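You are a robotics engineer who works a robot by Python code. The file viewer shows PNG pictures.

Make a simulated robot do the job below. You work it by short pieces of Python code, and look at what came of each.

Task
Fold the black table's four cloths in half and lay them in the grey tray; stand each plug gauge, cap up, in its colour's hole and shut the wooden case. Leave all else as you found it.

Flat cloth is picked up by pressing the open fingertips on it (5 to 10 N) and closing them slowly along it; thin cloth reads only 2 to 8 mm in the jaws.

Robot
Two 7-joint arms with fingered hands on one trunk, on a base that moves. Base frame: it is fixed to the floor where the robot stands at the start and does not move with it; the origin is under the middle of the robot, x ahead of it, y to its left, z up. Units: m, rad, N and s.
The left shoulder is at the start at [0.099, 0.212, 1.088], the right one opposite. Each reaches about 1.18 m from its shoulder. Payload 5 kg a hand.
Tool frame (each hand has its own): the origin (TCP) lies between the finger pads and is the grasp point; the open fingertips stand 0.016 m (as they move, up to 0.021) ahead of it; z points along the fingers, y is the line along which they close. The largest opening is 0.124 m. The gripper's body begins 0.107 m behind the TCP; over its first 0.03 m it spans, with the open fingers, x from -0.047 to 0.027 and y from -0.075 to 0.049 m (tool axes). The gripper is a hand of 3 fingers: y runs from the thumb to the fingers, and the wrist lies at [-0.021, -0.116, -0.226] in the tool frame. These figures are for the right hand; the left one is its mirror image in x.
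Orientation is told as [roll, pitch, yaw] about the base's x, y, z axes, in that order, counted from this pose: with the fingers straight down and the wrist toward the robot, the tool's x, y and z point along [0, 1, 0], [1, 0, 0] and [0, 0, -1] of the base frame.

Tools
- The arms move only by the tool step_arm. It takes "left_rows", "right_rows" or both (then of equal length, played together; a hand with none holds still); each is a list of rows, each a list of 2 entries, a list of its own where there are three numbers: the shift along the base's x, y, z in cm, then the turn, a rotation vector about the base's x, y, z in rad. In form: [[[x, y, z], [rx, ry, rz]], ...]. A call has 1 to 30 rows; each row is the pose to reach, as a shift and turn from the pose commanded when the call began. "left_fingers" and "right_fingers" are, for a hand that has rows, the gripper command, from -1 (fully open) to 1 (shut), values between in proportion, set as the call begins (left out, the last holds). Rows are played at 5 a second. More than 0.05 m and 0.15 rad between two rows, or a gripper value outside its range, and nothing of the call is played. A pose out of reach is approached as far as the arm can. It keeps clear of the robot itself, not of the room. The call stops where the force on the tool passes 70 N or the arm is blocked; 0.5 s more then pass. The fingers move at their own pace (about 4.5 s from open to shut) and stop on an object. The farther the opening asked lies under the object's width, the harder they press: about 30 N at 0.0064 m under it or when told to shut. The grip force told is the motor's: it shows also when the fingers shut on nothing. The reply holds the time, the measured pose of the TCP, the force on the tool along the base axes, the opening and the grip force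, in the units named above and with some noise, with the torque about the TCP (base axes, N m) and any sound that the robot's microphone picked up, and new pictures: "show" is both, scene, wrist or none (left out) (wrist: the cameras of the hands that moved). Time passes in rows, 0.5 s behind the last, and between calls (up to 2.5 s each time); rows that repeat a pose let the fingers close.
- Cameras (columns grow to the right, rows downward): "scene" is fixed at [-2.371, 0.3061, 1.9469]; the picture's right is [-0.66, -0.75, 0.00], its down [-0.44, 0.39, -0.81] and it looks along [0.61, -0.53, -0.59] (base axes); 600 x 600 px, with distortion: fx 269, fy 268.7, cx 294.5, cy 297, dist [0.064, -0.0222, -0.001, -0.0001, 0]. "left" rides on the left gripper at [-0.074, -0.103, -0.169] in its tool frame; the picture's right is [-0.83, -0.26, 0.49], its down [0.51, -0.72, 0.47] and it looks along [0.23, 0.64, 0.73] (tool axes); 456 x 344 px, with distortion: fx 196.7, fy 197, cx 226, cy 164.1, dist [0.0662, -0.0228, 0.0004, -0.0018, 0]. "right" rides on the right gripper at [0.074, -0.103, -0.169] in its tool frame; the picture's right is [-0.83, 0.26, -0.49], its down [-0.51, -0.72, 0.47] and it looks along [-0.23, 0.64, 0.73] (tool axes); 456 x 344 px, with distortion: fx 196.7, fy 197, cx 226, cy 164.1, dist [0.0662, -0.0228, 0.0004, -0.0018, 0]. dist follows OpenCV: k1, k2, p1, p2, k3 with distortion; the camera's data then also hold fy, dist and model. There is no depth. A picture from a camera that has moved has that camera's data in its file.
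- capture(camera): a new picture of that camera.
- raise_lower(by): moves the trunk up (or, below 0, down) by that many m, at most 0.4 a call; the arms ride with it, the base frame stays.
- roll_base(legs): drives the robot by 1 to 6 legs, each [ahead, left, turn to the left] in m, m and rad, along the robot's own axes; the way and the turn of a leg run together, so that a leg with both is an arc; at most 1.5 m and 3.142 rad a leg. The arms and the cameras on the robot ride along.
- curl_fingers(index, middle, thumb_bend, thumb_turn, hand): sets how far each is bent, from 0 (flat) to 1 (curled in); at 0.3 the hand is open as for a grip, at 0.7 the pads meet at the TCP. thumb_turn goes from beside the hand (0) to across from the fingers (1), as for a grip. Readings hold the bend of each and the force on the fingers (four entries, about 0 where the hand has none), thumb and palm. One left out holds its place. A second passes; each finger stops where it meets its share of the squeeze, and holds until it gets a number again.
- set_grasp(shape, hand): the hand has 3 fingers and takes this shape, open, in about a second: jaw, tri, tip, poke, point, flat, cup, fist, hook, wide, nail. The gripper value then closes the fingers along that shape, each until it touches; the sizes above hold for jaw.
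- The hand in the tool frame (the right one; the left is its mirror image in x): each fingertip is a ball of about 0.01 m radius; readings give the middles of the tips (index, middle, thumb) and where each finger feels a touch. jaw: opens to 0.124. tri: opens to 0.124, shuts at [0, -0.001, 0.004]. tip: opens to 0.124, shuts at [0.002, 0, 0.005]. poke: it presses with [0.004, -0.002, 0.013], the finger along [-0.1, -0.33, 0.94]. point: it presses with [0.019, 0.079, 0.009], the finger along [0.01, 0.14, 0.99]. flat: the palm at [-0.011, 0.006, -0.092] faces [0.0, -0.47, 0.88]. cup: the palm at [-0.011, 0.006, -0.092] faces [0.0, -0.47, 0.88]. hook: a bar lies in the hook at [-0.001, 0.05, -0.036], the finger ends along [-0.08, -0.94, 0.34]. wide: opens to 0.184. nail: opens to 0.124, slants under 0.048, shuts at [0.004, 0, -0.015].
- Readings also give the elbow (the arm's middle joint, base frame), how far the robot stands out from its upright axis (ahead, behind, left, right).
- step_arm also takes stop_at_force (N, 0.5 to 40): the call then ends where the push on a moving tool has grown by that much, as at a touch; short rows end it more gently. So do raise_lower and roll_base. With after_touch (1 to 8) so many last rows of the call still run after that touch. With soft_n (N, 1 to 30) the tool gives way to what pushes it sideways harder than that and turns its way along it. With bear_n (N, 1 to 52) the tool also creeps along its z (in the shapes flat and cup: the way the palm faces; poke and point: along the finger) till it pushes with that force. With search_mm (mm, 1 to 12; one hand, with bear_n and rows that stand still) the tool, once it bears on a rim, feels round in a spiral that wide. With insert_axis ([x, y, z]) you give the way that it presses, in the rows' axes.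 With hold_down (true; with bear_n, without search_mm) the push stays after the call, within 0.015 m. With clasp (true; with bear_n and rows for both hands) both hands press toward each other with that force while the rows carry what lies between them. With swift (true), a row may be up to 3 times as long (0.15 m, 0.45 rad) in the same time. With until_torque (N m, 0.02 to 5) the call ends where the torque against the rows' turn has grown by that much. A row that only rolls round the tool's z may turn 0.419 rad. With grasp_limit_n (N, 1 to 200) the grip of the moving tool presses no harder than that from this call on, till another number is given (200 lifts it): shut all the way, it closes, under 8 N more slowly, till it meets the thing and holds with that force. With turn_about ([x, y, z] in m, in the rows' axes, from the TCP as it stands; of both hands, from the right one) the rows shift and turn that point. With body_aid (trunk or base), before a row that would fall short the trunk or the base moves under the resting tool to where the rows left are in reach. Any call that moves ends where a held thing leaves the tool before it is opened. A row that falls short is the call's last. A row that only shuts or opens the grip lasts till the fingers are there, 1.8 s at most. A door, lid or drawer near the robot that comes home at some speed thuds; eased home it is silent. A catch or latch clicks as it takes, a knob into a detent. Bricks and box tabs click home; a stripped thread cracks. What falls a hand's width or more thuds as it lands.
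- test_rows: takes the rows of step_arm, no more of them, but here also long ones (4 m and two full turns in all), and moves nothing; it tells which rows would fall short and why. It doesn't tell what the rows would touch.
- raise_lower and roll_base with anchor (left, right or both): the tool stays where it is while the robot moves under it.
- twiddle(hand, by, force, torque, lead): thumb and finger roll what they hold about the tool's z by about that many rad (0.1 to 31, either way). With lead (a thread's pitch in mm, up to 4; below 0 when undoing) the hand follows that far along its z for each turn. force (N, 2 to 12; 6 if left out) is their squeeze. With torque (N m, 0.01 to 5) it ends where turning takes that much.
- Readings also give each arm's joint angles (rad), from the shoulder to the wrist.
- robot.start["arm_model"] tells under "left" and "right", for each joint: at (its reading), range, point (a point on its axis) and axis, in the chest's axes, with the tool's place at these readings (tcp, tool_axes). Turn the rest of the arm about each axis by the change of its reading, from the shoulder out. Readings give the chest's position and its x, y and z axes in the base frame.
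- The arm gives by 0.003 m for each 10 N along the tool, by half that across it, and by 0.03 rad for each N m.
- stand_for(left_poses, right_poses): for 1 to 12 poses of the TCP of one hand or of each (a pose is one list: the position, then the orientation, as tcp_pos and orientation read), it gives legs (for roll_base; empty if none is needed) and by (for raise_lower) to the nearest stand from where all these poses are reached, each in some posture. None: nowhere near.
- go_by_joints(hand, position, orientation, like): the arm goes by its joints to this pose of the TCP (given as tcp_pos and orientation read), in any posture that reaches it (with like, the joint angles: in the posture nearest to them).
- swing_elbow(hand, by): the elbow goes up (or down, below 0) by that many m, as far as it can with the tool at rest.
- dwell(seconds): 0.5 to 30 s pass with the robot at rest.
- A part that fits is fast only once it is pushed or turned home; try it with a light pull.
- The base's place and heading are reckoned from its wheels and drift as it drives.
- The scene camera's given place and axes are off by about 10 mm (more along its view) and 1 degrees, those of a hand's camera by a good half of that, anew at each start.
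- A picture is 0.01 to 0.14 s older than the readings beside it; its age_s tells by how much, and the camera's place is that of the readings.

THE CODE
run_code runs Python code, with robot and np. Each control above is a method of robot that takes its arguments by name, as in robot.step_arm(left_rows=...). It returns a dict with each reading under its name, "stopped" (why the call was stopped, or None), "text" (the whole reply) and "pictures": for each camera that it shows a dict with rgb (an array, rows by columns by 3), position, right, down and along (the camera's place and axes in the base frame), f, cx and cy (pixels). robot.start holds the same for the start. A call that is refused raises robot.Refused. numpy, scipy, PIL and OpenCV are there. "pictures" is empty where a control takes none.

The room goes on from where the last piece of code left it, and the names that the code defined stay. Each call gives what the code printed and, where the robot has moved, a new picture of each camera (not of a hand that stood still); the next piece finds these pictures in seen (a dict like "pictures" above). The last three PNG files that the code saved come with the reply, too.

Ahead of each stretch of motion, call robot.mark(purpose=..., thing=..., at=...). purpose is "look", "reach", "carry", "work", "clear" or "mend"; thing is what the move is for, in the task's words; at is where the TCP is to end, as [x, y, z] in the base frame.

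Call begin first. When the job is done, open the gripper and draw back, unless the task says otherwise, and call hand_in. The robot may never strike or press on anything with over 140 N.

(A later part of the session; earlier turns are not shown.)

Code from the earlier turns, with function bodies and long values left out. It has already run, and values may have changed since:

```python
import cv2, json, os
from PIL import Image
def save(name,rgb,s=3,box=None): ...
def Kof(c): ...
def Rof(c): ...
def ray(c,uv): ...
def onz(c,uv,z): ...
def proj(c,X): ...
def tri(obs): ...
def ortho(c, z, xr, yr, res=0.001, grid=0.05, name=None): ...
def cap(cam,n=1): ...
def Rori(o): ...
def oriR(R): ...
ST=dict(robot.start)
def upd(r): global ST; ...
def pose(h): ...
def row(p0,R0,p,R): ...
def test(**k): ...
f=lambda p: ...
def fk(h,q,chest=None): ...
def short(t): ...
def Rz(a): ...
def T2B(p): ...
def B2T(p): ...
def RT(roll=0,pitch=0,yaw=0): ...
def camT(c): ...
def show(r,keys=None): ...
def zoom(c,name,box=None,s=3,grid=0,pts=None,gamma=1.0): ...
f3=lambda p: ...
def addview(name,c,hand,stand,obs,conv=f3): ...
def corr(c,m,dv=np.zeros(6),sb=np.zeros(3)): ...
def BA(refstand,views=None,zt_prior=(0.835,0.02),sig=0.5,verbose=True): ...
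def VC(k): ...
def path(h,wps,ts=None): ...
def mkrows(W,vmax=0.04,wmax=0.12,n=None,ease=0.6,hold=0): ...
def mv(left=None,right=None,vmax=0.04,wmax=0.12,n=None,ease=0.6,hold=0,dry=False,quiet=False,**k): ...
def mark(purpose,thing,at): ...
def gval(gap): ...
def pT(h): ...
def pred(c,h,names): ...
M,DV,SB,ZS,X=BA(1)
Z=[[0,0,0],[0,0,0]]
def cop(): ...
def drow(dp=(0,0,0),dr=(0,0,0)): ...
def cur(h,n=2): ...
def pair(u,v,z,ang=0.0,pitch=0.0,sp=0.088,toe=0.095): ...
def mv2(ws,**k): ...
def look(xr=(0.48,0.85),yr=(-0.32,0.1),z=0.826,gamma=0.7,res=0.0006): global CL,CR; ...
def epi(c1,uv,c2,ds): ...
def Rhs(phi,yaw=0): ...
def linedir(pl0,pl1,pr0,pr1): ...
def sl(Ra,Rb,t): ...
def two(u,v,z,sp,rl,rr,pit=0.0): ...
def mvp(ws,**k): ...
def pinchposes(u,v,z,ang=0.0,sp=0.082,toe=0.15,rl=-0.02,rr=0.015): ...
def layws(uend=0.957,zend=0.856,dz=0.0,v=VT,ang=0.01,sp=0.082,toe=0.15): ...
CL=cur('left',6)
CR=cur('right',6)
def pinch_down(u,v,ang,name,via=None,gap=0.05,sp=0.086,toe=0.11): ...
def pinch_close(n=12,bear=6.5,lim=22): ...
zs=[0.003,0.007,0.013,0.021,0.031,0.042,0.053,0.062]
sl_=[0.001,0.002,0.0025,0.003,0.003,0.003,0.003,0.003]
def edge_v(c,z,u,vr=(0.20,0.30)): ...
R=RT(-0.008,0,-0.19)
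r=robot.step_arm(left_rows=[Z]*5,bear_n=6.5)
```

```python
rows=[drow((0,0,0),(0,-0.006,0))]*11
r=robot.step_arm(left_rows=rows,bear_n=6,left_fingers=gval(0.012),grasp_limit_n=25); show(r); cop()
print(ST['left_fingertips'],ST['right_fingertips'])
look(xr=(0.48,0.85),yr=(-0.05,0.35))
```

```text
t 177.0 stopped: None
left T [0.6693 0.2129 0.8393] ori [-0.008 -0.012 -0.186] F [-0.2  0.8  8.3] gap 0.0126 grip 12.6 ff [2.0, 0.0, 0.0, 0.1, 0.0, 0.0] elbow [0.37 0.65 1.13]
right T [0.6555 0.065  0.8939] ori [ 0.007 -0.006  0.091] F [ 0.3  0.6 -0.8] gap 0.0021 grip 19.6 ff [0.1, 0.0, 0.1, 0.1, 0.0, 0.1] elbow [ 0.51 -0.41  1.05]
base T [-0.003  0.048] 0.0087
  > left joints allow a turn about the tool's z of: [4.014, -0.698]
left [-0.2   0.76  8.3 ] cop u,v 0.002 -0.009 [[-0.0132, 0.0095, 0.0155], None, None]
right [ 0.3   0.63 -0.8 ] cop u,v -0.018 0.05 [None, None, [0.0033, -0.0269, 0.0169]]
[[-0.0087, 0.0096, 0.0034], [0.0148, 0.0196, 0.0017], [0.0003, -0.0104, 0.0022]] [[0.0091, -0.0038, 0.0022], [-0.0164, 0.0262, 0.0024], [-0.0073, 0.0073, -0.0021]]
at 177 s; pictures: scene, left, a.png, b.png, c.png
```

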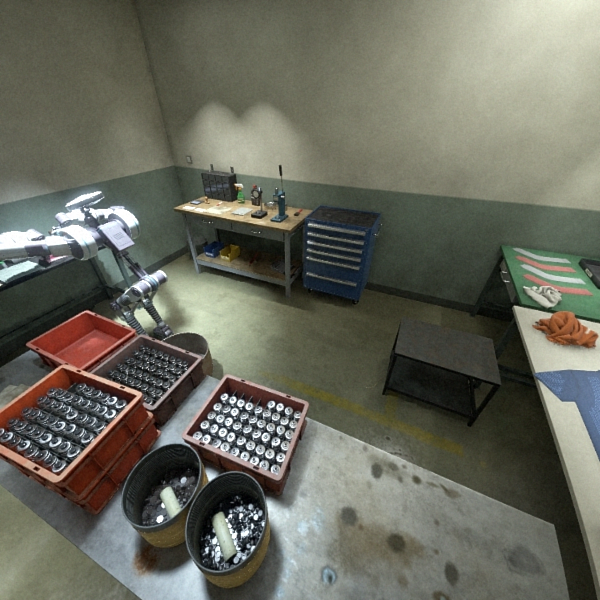

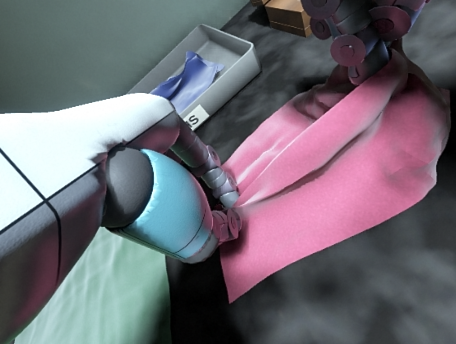

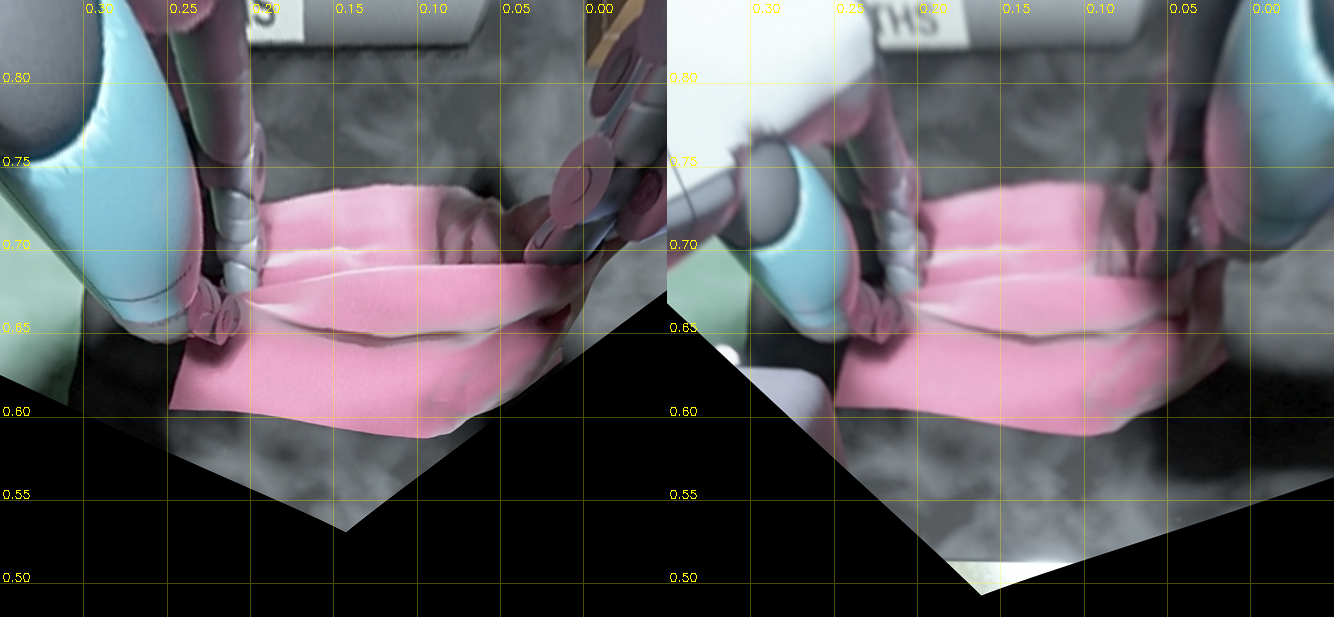

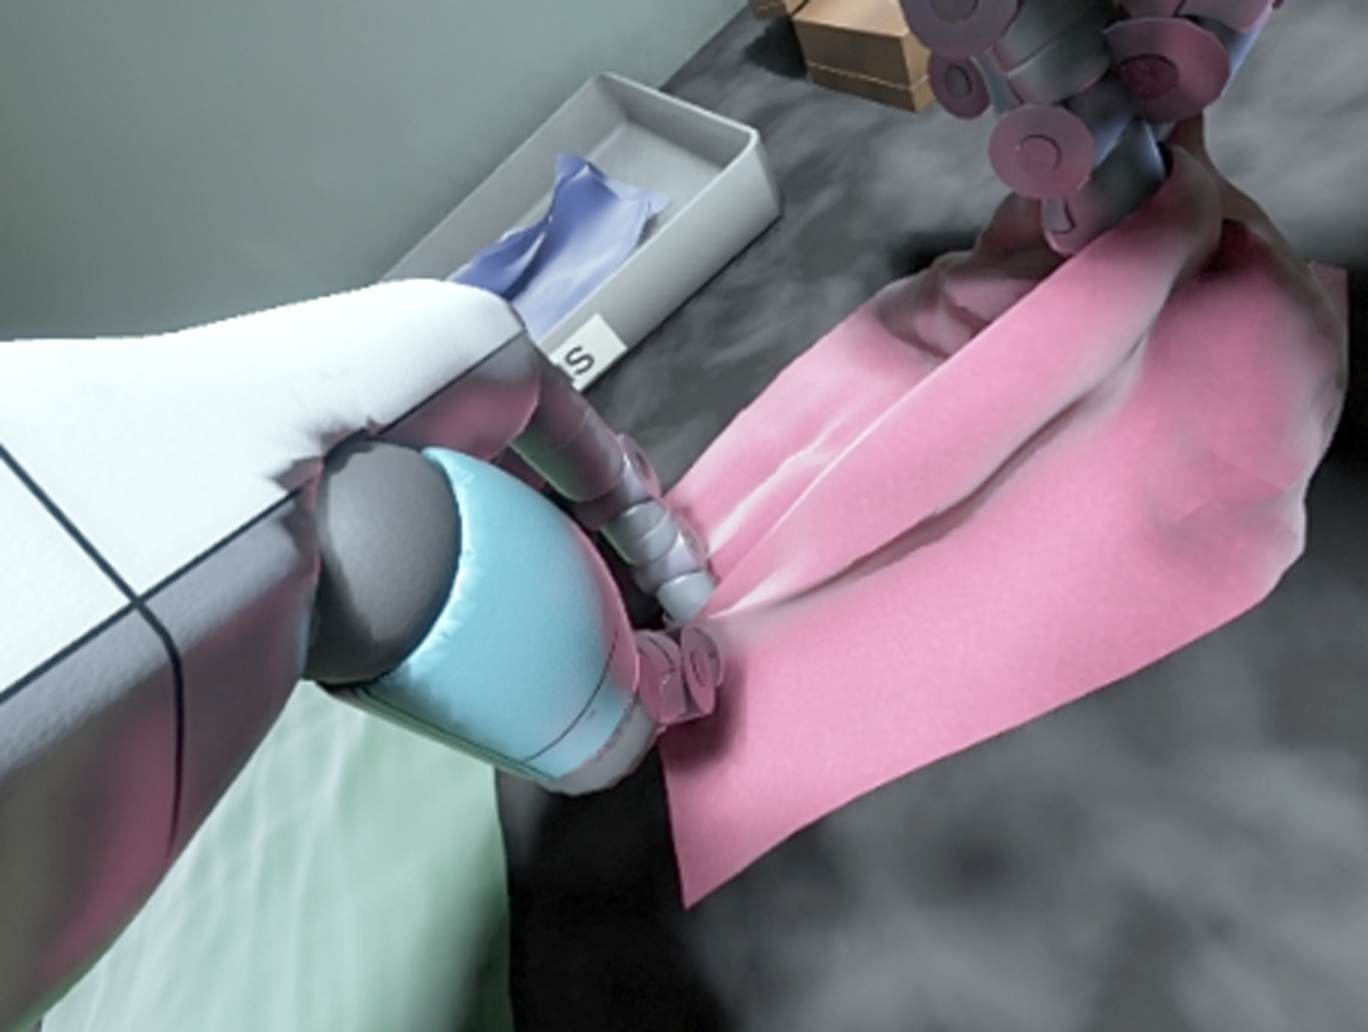

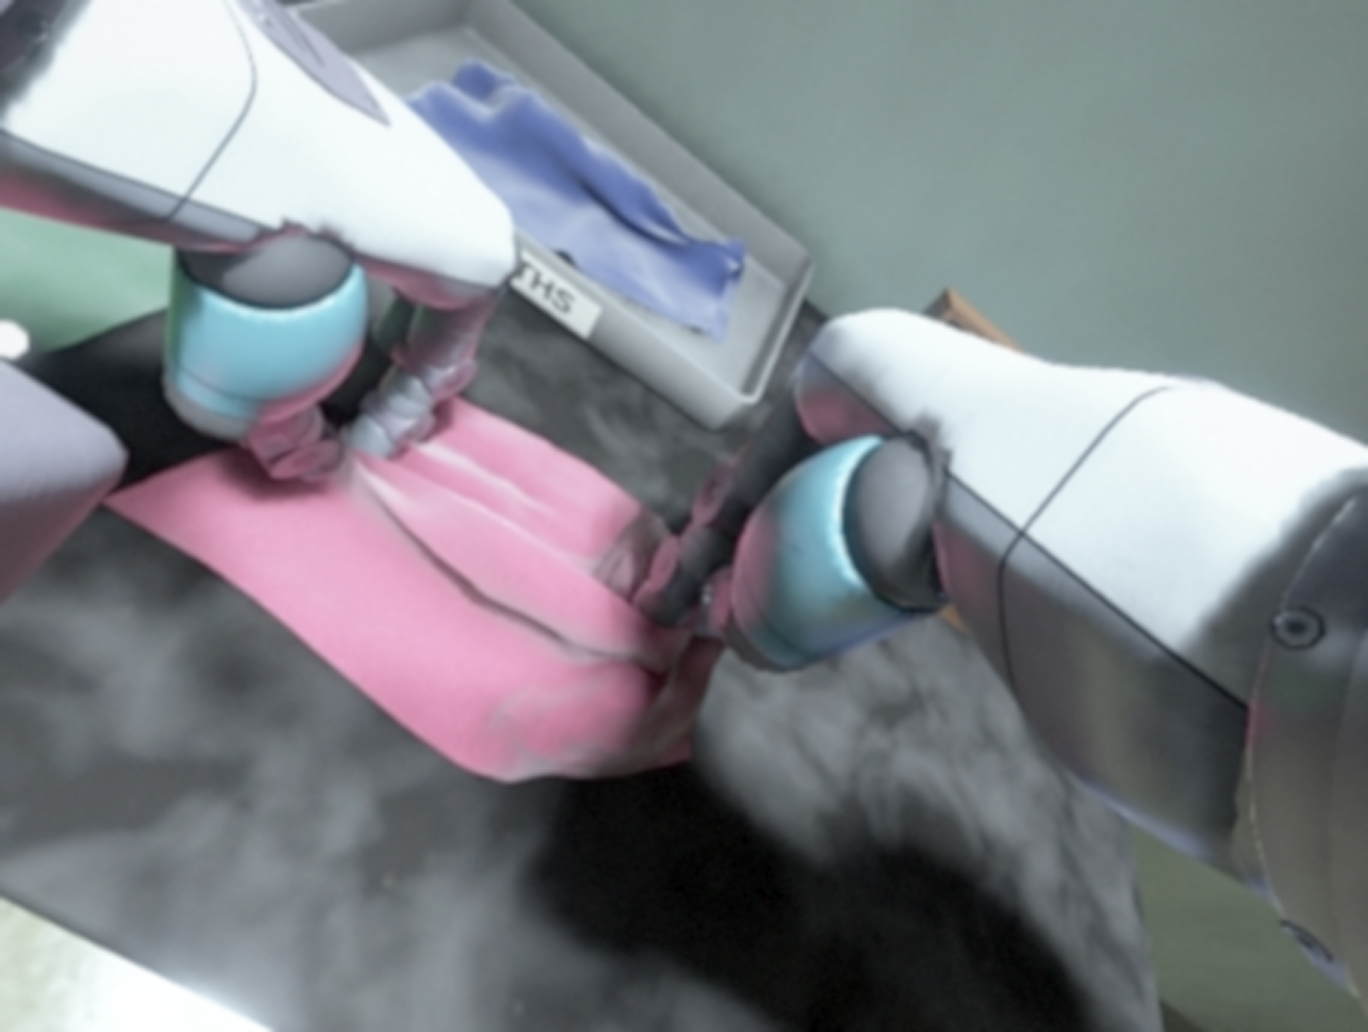

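```python
print({k:v.round(3).tolist() for k,v in X.items() if k[0]=='c'})
mark('mend','pink cloth: smooth out the extra pleats',(0.670,0.213,0.84))
r=robot.step_arm(left_rows=[Z]*14,bear_n=6,left_fingers=gval(0.105)); show(r); cop()
print(ST['left_fingertips'],ST['right_fingertips'])
look(xr=(0.48,0.85),yr=(-0.05,0.35))
```

```text
{'cbFL': [0.789, -0.012, 0.828], 'cbFR': [0.777, -0.26, 0.827], 'cbNL': [0.535, 0.003, 0.828], 'cbNR': [0.525, -0.245, 0.828], 'cgFL': [0.797, 0.555, 0.828], 'cgFR': [0.779, 0.297, 0.827], 'cgNL': [0.544, 0.565, 0.828], 'cgNR': [0.529, 0.317, 0.828], 'cpFL': [0.787, 0.273, 0.828], 'cpFR': [0.783, 0.024, 0.826], 'cpNL': [0.533, 0.279, 0.828], 'cpNR': [0.531, 0.03, 0.827], 'cyFR': [0.796, 0.587, 0.828], 'cyNL': [0.54, 0.841, 0.828]}
t 181.1 stopped: None
left T [0.6696 0.2123 0.8395] ori [-0.005 -0.018 -0.192] F [ 0.6 -1.4  3.7] gap 0.1038 grip 0.0 ff [0.1, 2.4, 0.1, 0.1, 0.0, 0.0] elbow [0.37 0.65 1.13]
right T [0.6557 0.0648 0.8938] ori [ 0.007 -0.006  0.091] F [ 0.2  0.4 -0.2] gap 0.0021 grip 19.7 ff [0.0, 0.0, 0.0, 0.1, 0.1, 0.0] elbow [ 0.51 -0.41  1.05]
base T [-0.003  0.048] 0.0087
  > left joints allow a turn about the tool's z of: [4.014, -0.698]
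left [ 0.57 -1.37  3.7 ] cop u,v 0.065 -0.027 [None, [0.0138, 0.0642, 0.0163], None]
right [ 0.17  0.36 -0.2 ] cop u,v -0.027 0.178 [None, None, [0.0033, -0.0269, 0.0169]]
[[-0.0077, 0.0615, 0.0049], [0.0158, 0.062, 0.0053], [-0.0003, -0.0644, 0.0029]] [[0.0091, -0.0038, 0.0022], [-0.0164, 0.0262, 0.0024], [-0.0073, 0.0073, -0.0021]]
at 181 s; pictures: scene, left, a.png, b.png, c.png
```

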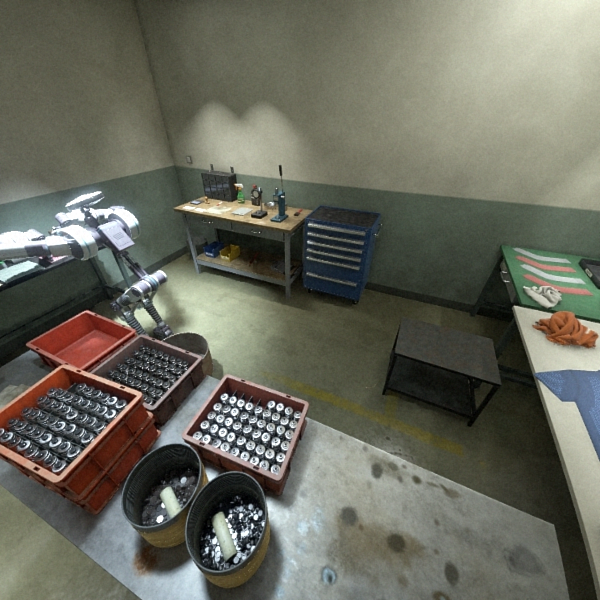

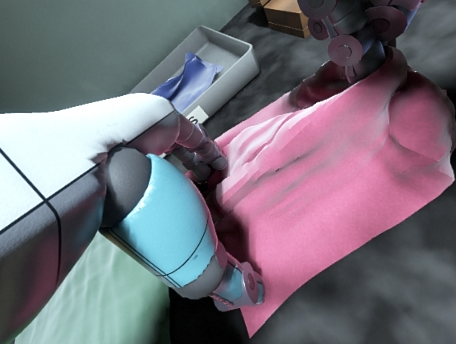

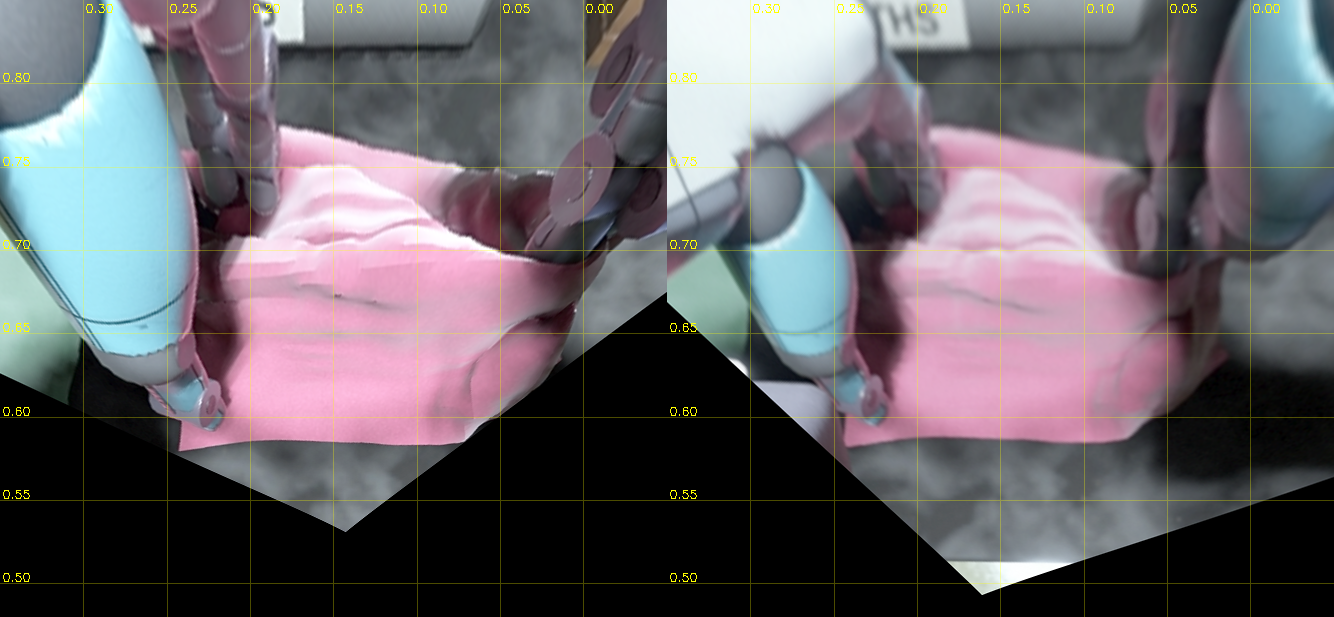

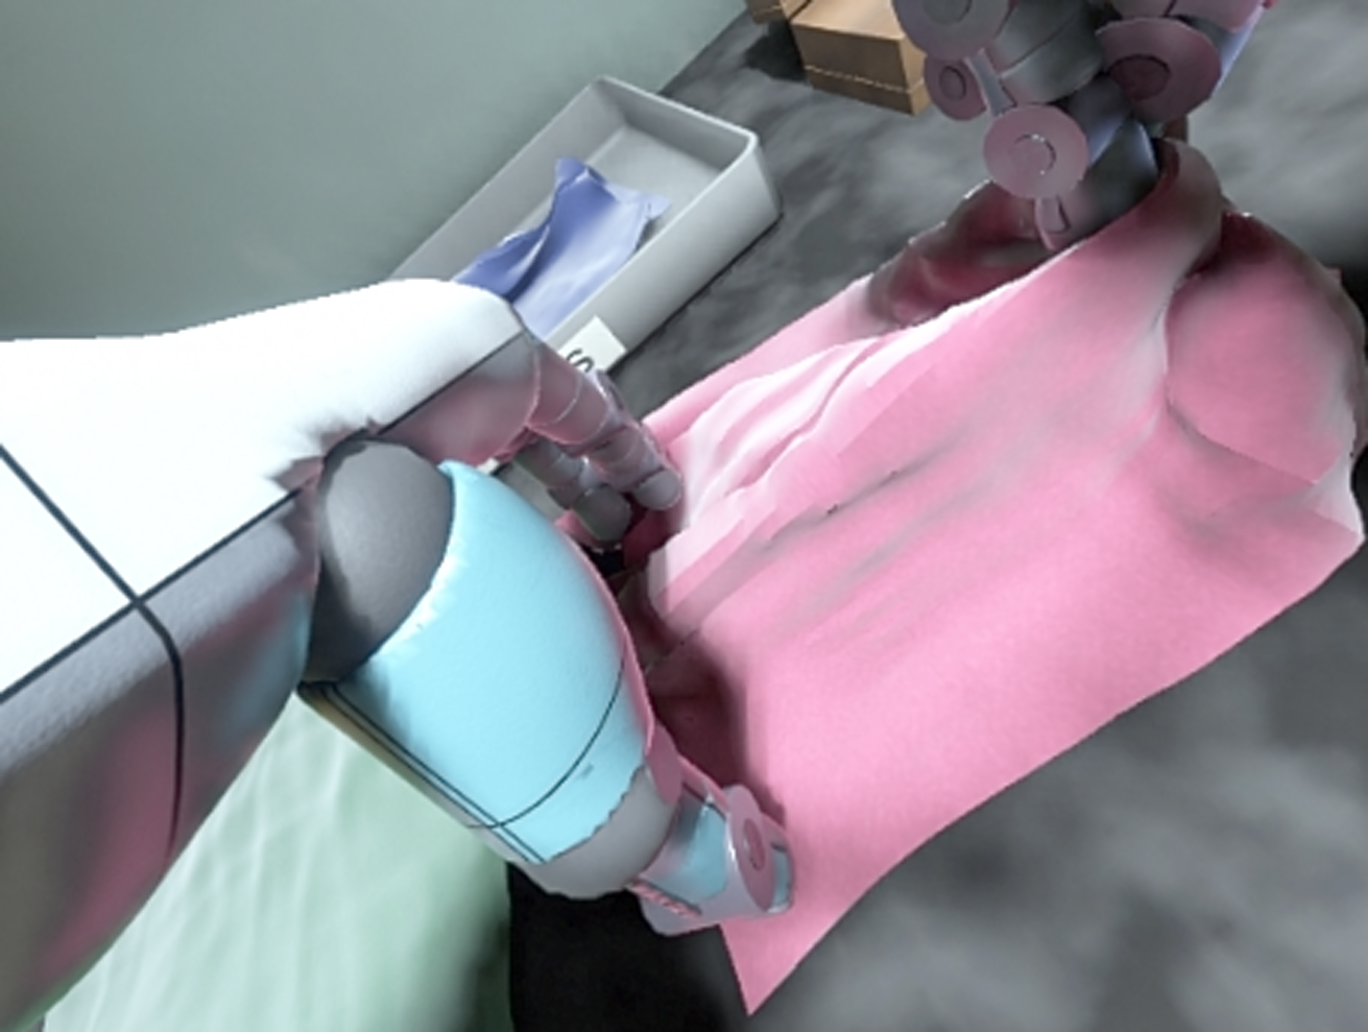

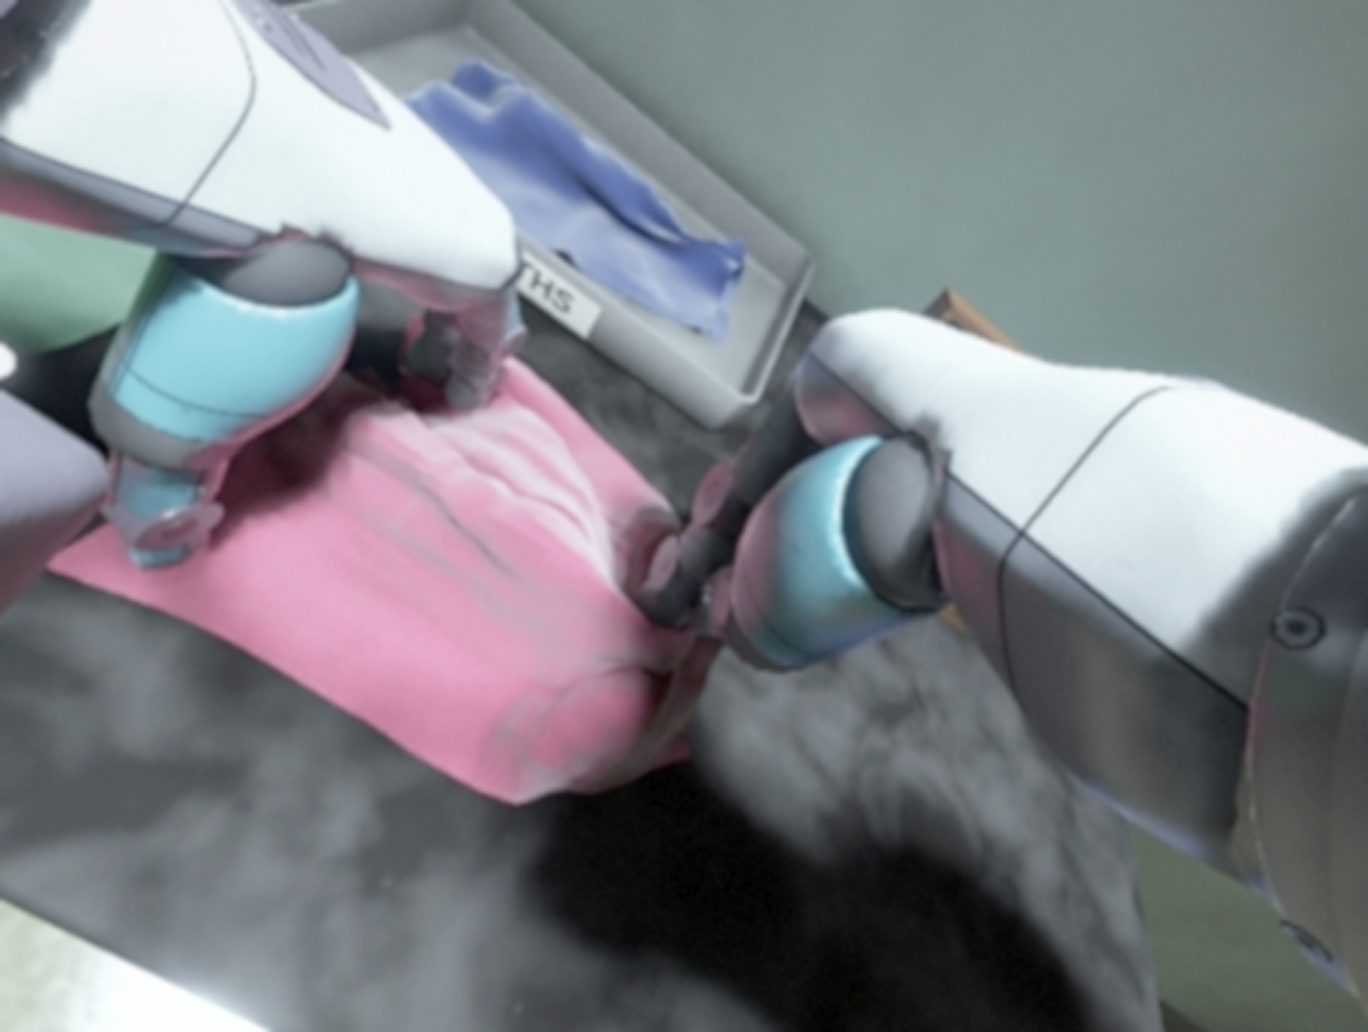

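```python
CL=cur('left',8); CR=cur('right',8)
zoom(CL,'b.png',box=(170,70,400,270),s=6,gamma=1.4); zoom(CR,'c.png',box=(70,90,260,240),s=7,gamma=1.4)
im=[ortho(dict(c,rgb=(255*(c['rgb']/255.)**1.5).astype(np.uint8)),0.830,(0.62,0.79),(0.02,0.27),res=0.00025,grid=0.02) for c in(CL,CR)]
Image.fromarray(np.vstack(im)).save('a.png')
```

```text
at 181 s; pictures: b.png, c.png, a.png
```

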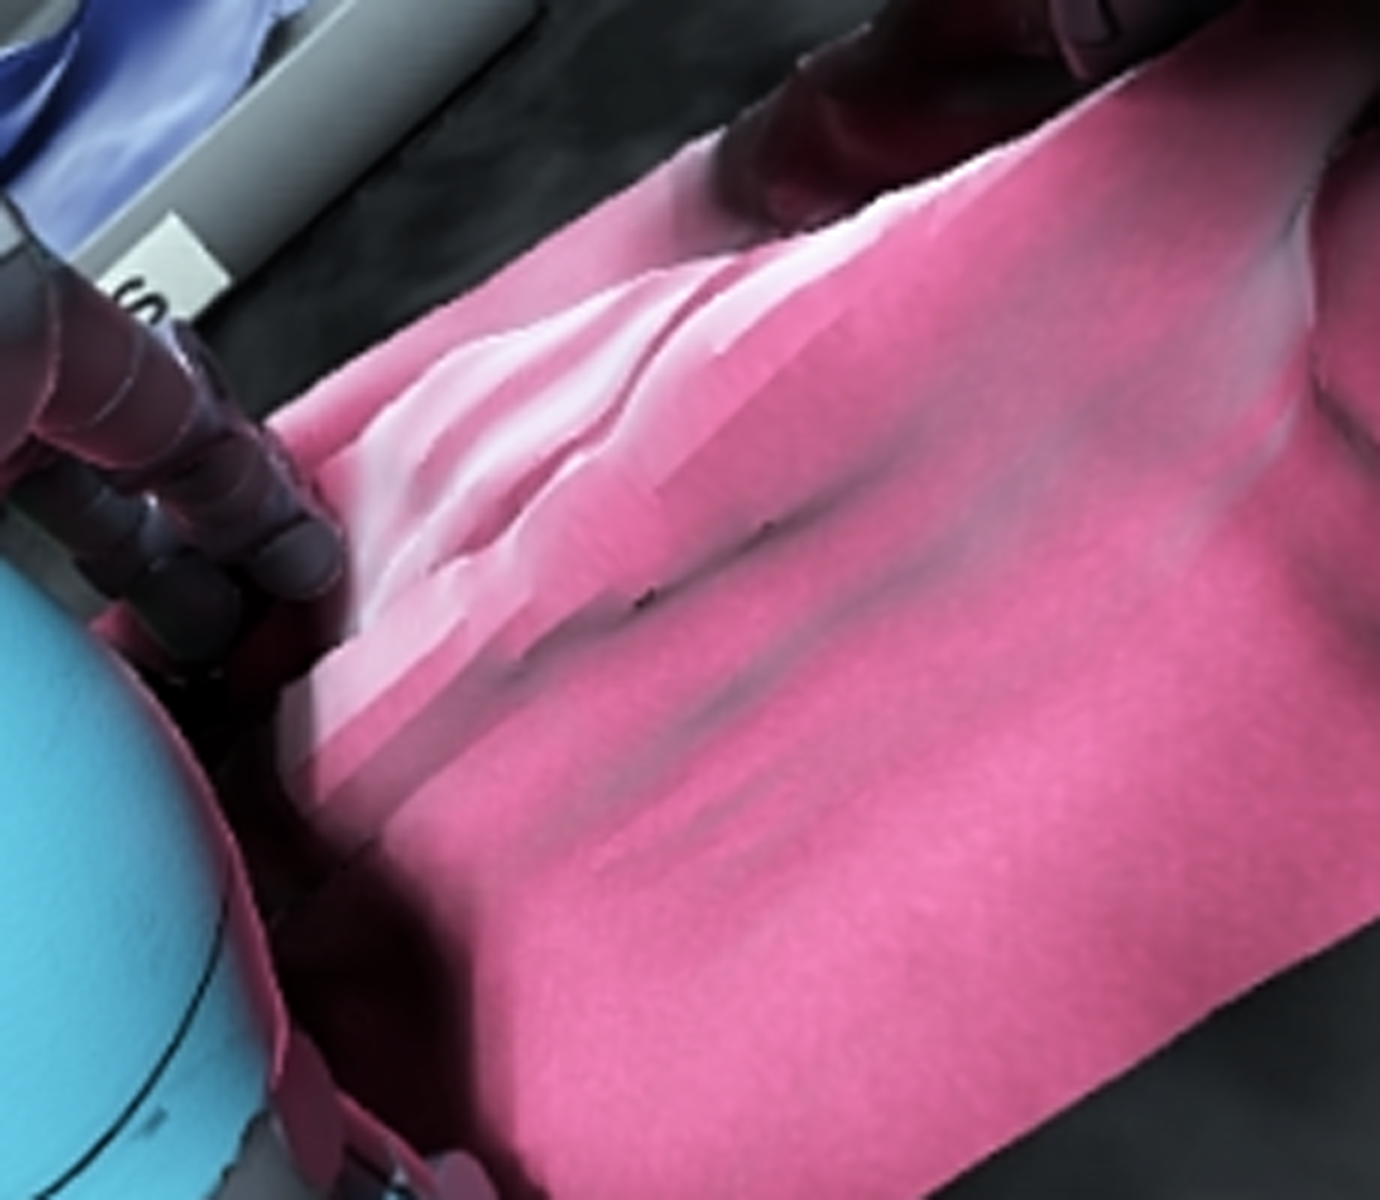

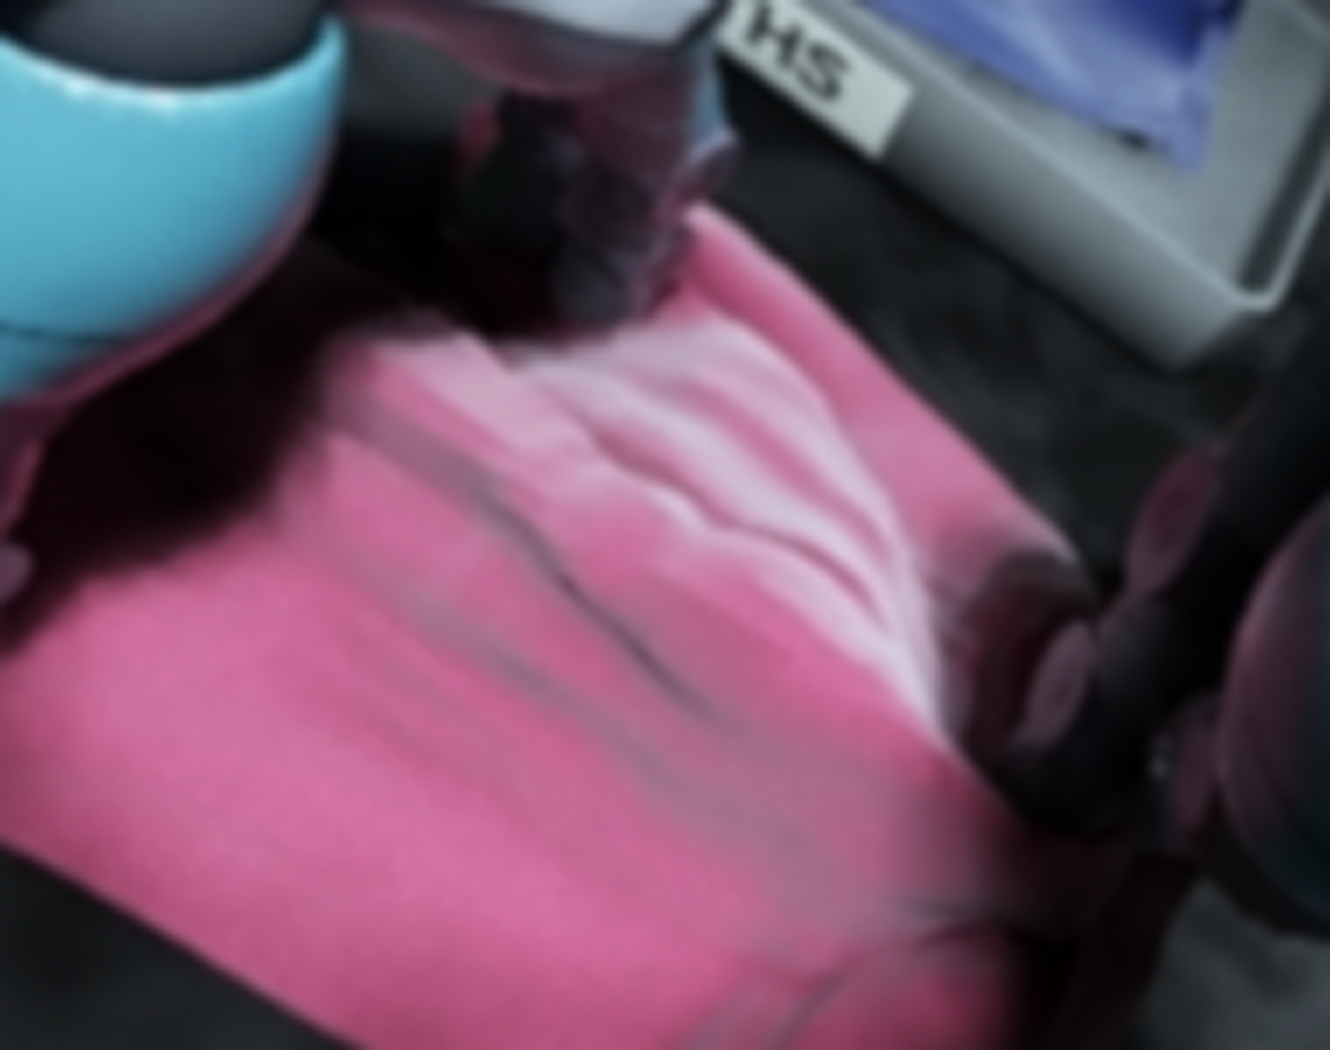

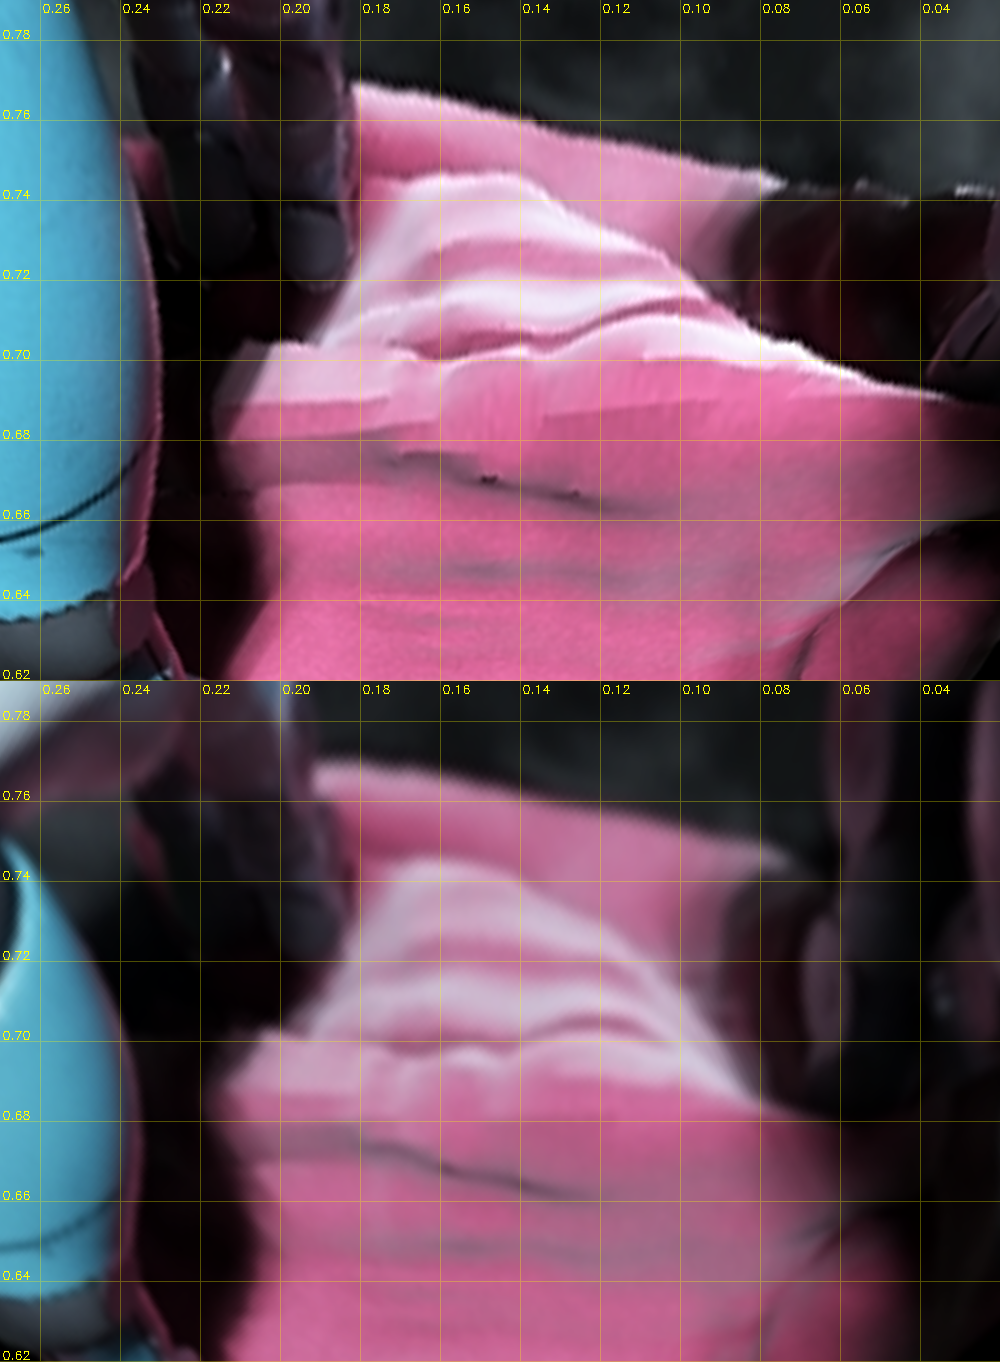

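```python
mark('mend','pink cloth: pinch the standing midline with the left hand',(0.688,0.205,0.841))
R=RT(-0.008,-0.005,-0.17)
r=mv(left=[((0.672,0.212,0.862),R),((0.684,0.207,0.872),R)],n=3,quiet=True)
r=mv(left=[((0.688,0.205,0.872),R),((0.688,0.205,0.868),R)],n=10,left_fingers=gval(0.032),quiet=True)
print(ST['left_finger_gap'])
look(xr=(0.48,0.85),yr=(-0.05,0.35))
show(r)
```

```text
0.0336
t 184.9 stopped: None
left T [0.6881 0.2058 0.8678] ori [-0.009 -0.002 -0.162] F [-0.   0.4  0.2] gap 0.0336 grip 0.0 ff [0.0, 0.1, 0.0, 0.0, 0.0, 0.0] elbow [0.38 0.64 1.14]
right T [0.656  0.0651 0.8936] ori [ 0.007 -0.006  0.091] F [ 0.2  0.4 -0.4] gap 0.0021 grip 19.9 ff [0.0, 0.0, 0.0, 0.1, 0.0, 0.0] elbow [ 0.51 -0.41  1.05]
base T [-0.003  0.048] 0.0087
  > left joints allow a turn about the tool's z of: [3.84, -0.698]
at 185 s; pictures: scene, left, a.png, b.png, c.png
```

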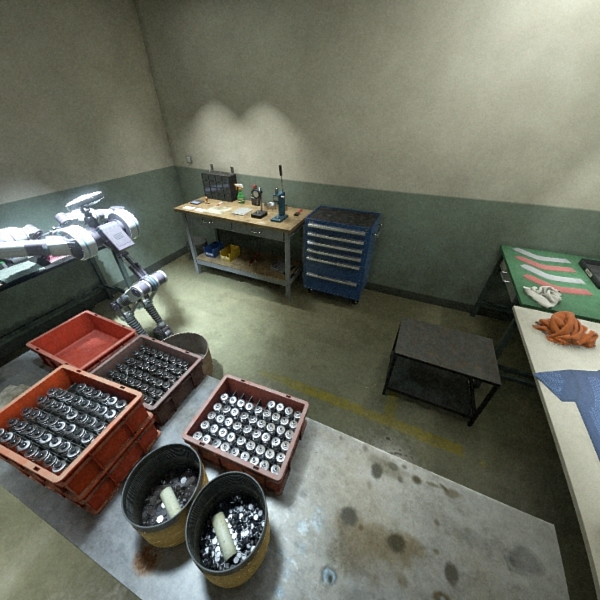

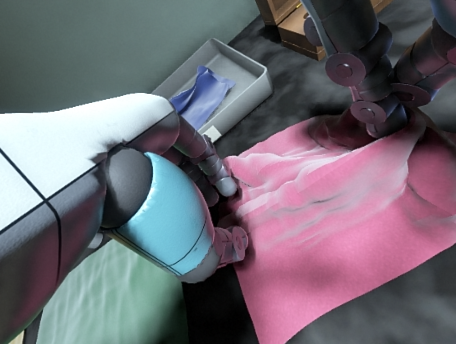

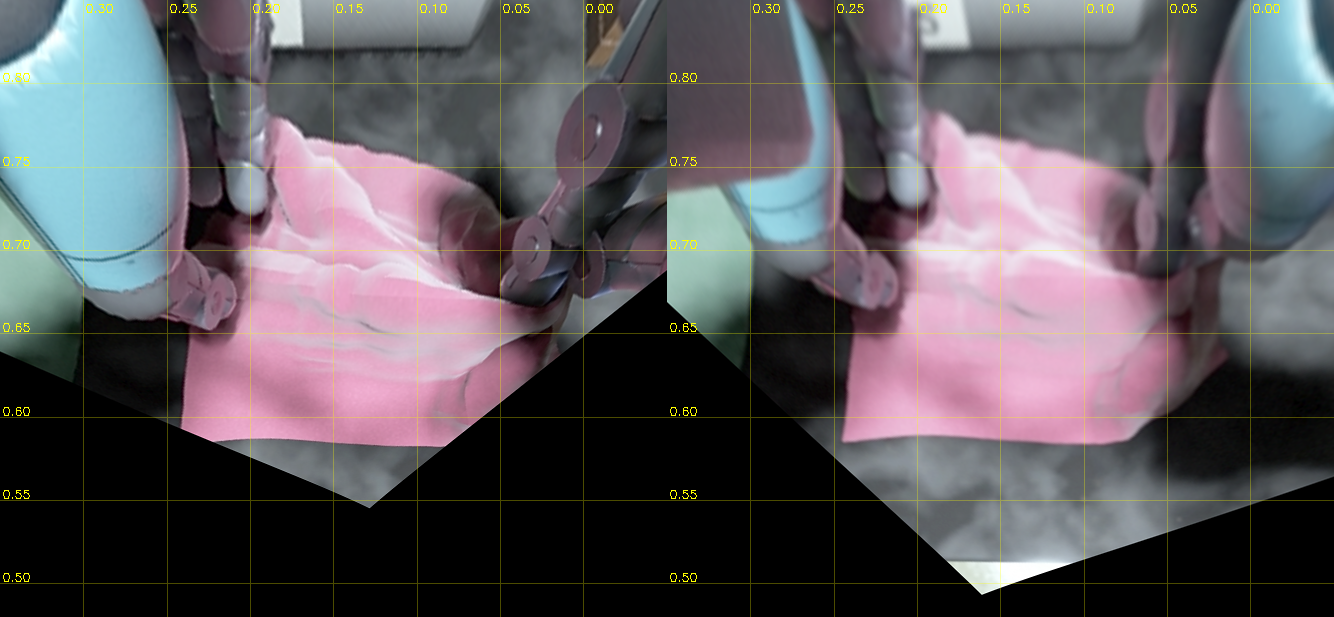

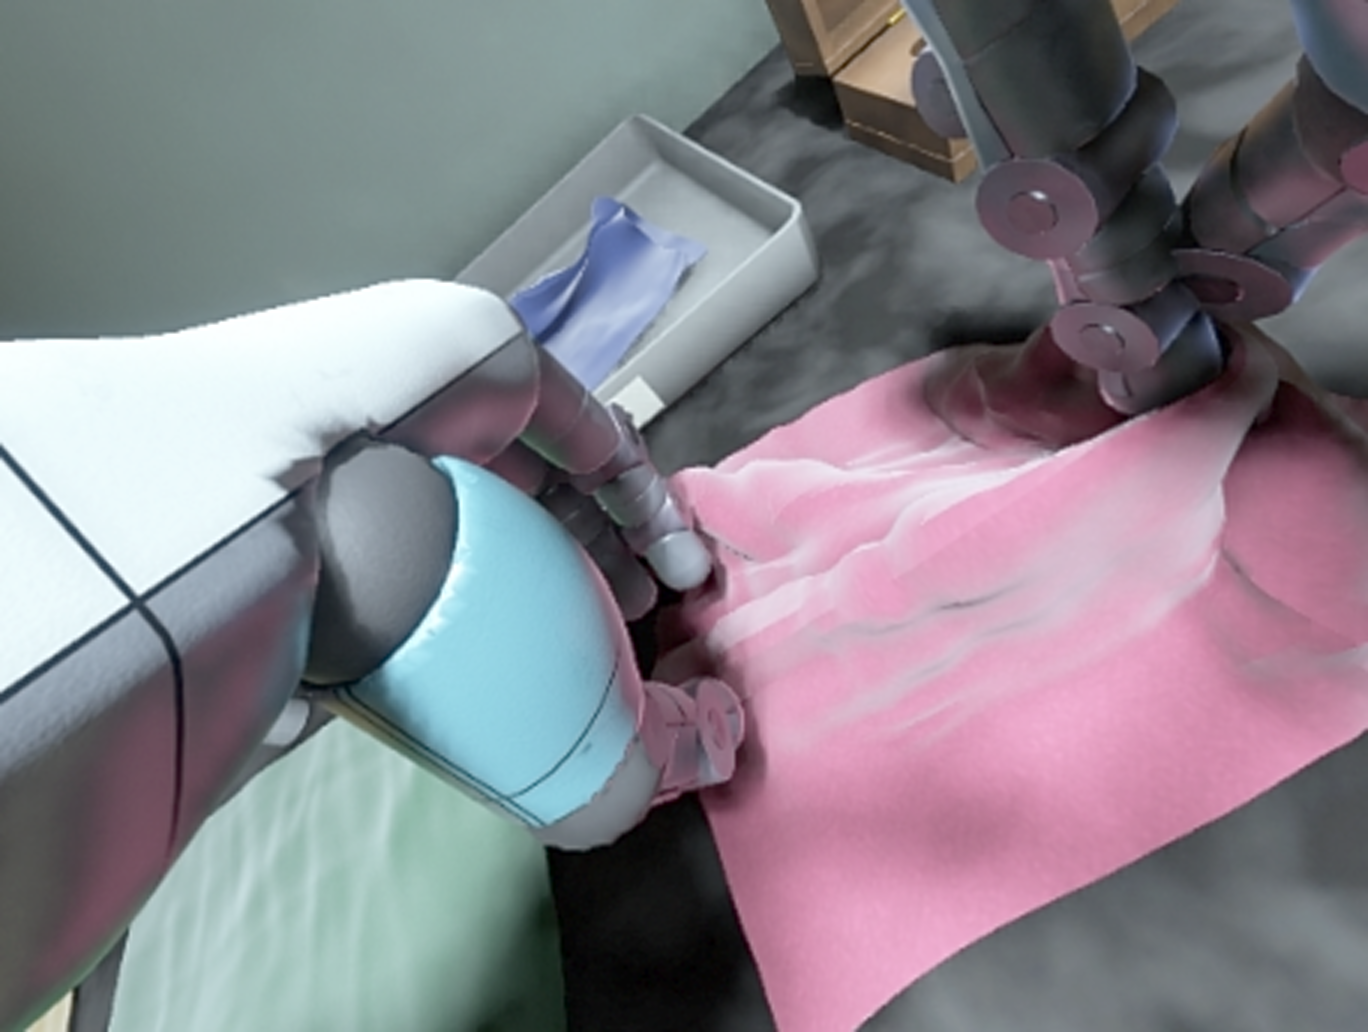

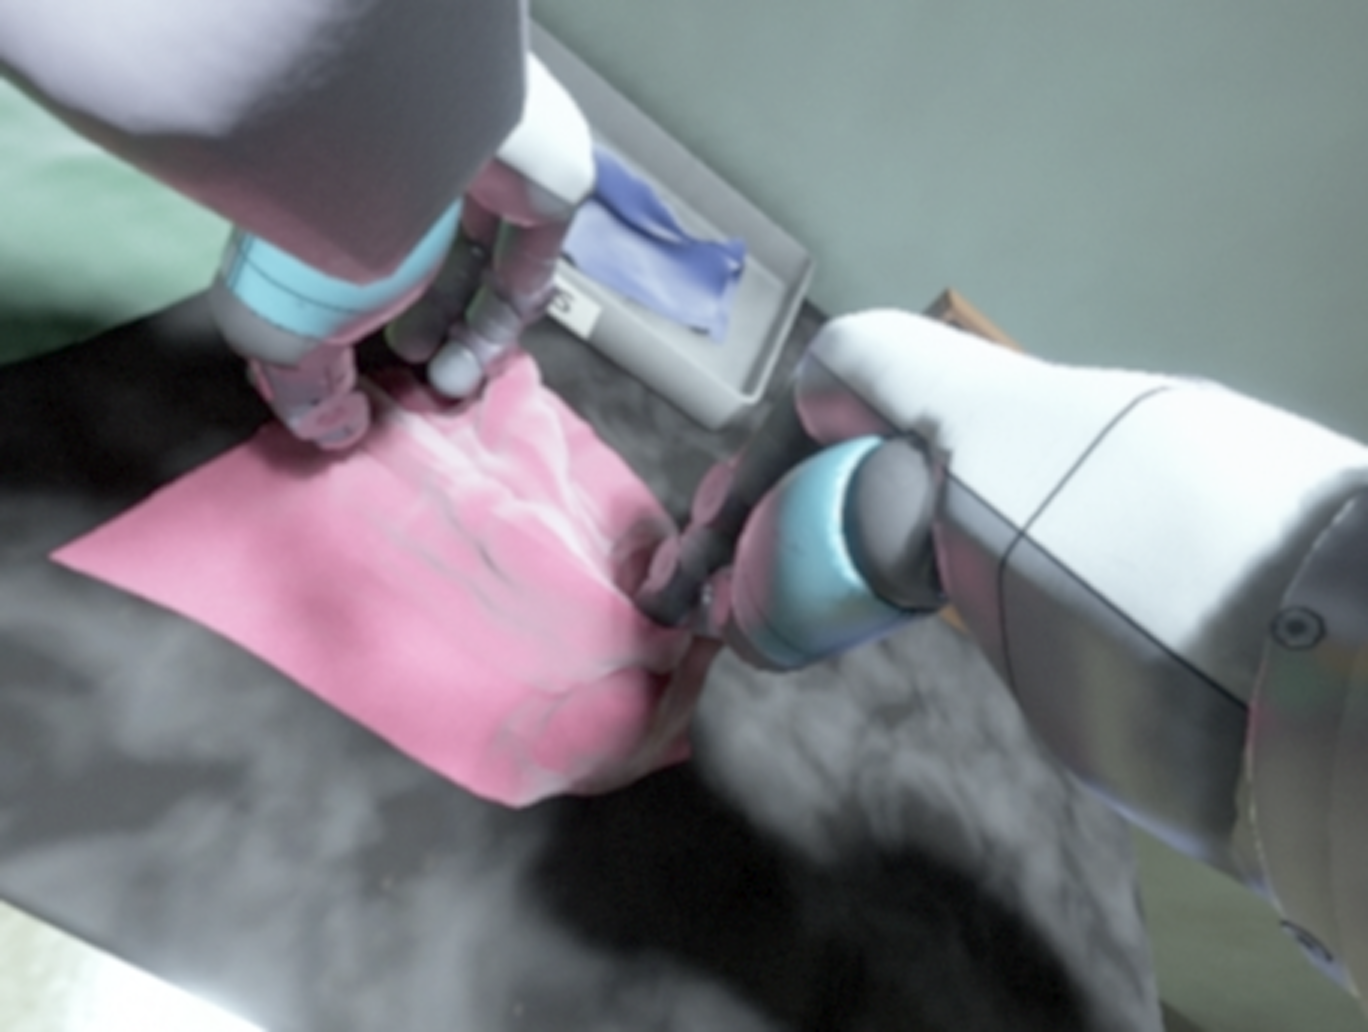

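```python
R=RT(-0.008,-0.005,-0.17)
r=mv(left=[((0.687,0.206,0.8425),R)],n=4,quiet=True)
r=robot.step_arm(left_rows=[Z]*3,bear_n=5); show(r); cop()
r=robot.step_arm(left_rows=[Z]*6,bear_n=5,left_fingers=gval(0.012),grasp_limit_n=18); show(r); cop()
print(ST['left_fingertips'],ST['right_fingertips'])
look(xr=(0.48,0.85),yr=(-0.05,0.35))
```

```text
t 187.2 stopped: None
left T [0.6866 0.2058 0.84  ] ori [-0.009 -0.002 -0.171] F [-0.5  1.3  5.9] gap 0.0323 grip 0.1 ff [0.3, 0.0, 0.1, 0.1, 3.3, 0.1] elbow [0.38 0.64 1.13]
right T [0.6556 0.065  0.8939] ori [ 0.007 -0.006  0.091] F [-0.1  0.7 -0.3] gap 0.0021 grip 20.0 ff [0.0, 0.0, 0.0, 0.0, 0.0, 0.0] elbow [ 0.51 -0.4   1.05]
base T [-0.003  0.048] 0.0087
  > left joints allow a turn about the tool's z of: [4.014, -0.698]
left [-0.48  1.33  5.9 ] cop u,v -0.016 -0.013 [None, None, [-0.0037, -0.032, 0.0164]]
right [-0.11  0.71 -0.3 ] cop u,v -0.157 0.294 [None, None, [0.0033, -0.0269, 0.0169]]
t 189.6 stopped: None
left T [0.6872 0.2061 0.8388] ori [-0.005 -0.008 -0.17 ] F [0.6 0.8 5.7] gap 0.007 grip 0.7 ff [0.5, 0.3, 0.0, 0.1, 1.6, 0.0] elbow [0.38 0.64 1.13]
right T [0.6556 0.065  0.8939] ori [ 0.007 -0.006  0.091] F [ 0.   0.3 -0.3] gap 0.0021 grip 20.4 ff [0.0, 0.1, 0.0, 0.0, 0.0, 0.0] elbow [ 0.51 -0.4   1.05]
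base T [-0.003  0.048] 0.0087
  > left joints allow a turn about the tool's z of: [4.014, -0.698]
left [0.6  0.82 5.7 ] cop u,v -0.003 -0.018 [[-0.0127, 0.0086, 0.0151], None, [-0.0046, -0.0163, 0.0148]]
right [ 0.04  0.31 -0.3 ] cop u,v -0.048 0.133 [None, None, [0.0033, -0.0269, 0.0169]]
[[-0.008, 0.0091, 0.004], [0.0149, 0.0093, 0.0039], [-0.0009, -0.0121, 0.002]] [[0.0091, -0.0038, 0.0022], [-0.0164, 0.0262, 0.0024], [-0.0073, 0.0073, -0.0021]]
at 190 s; pictures: scene, left, a.png, b.png, c.png
```

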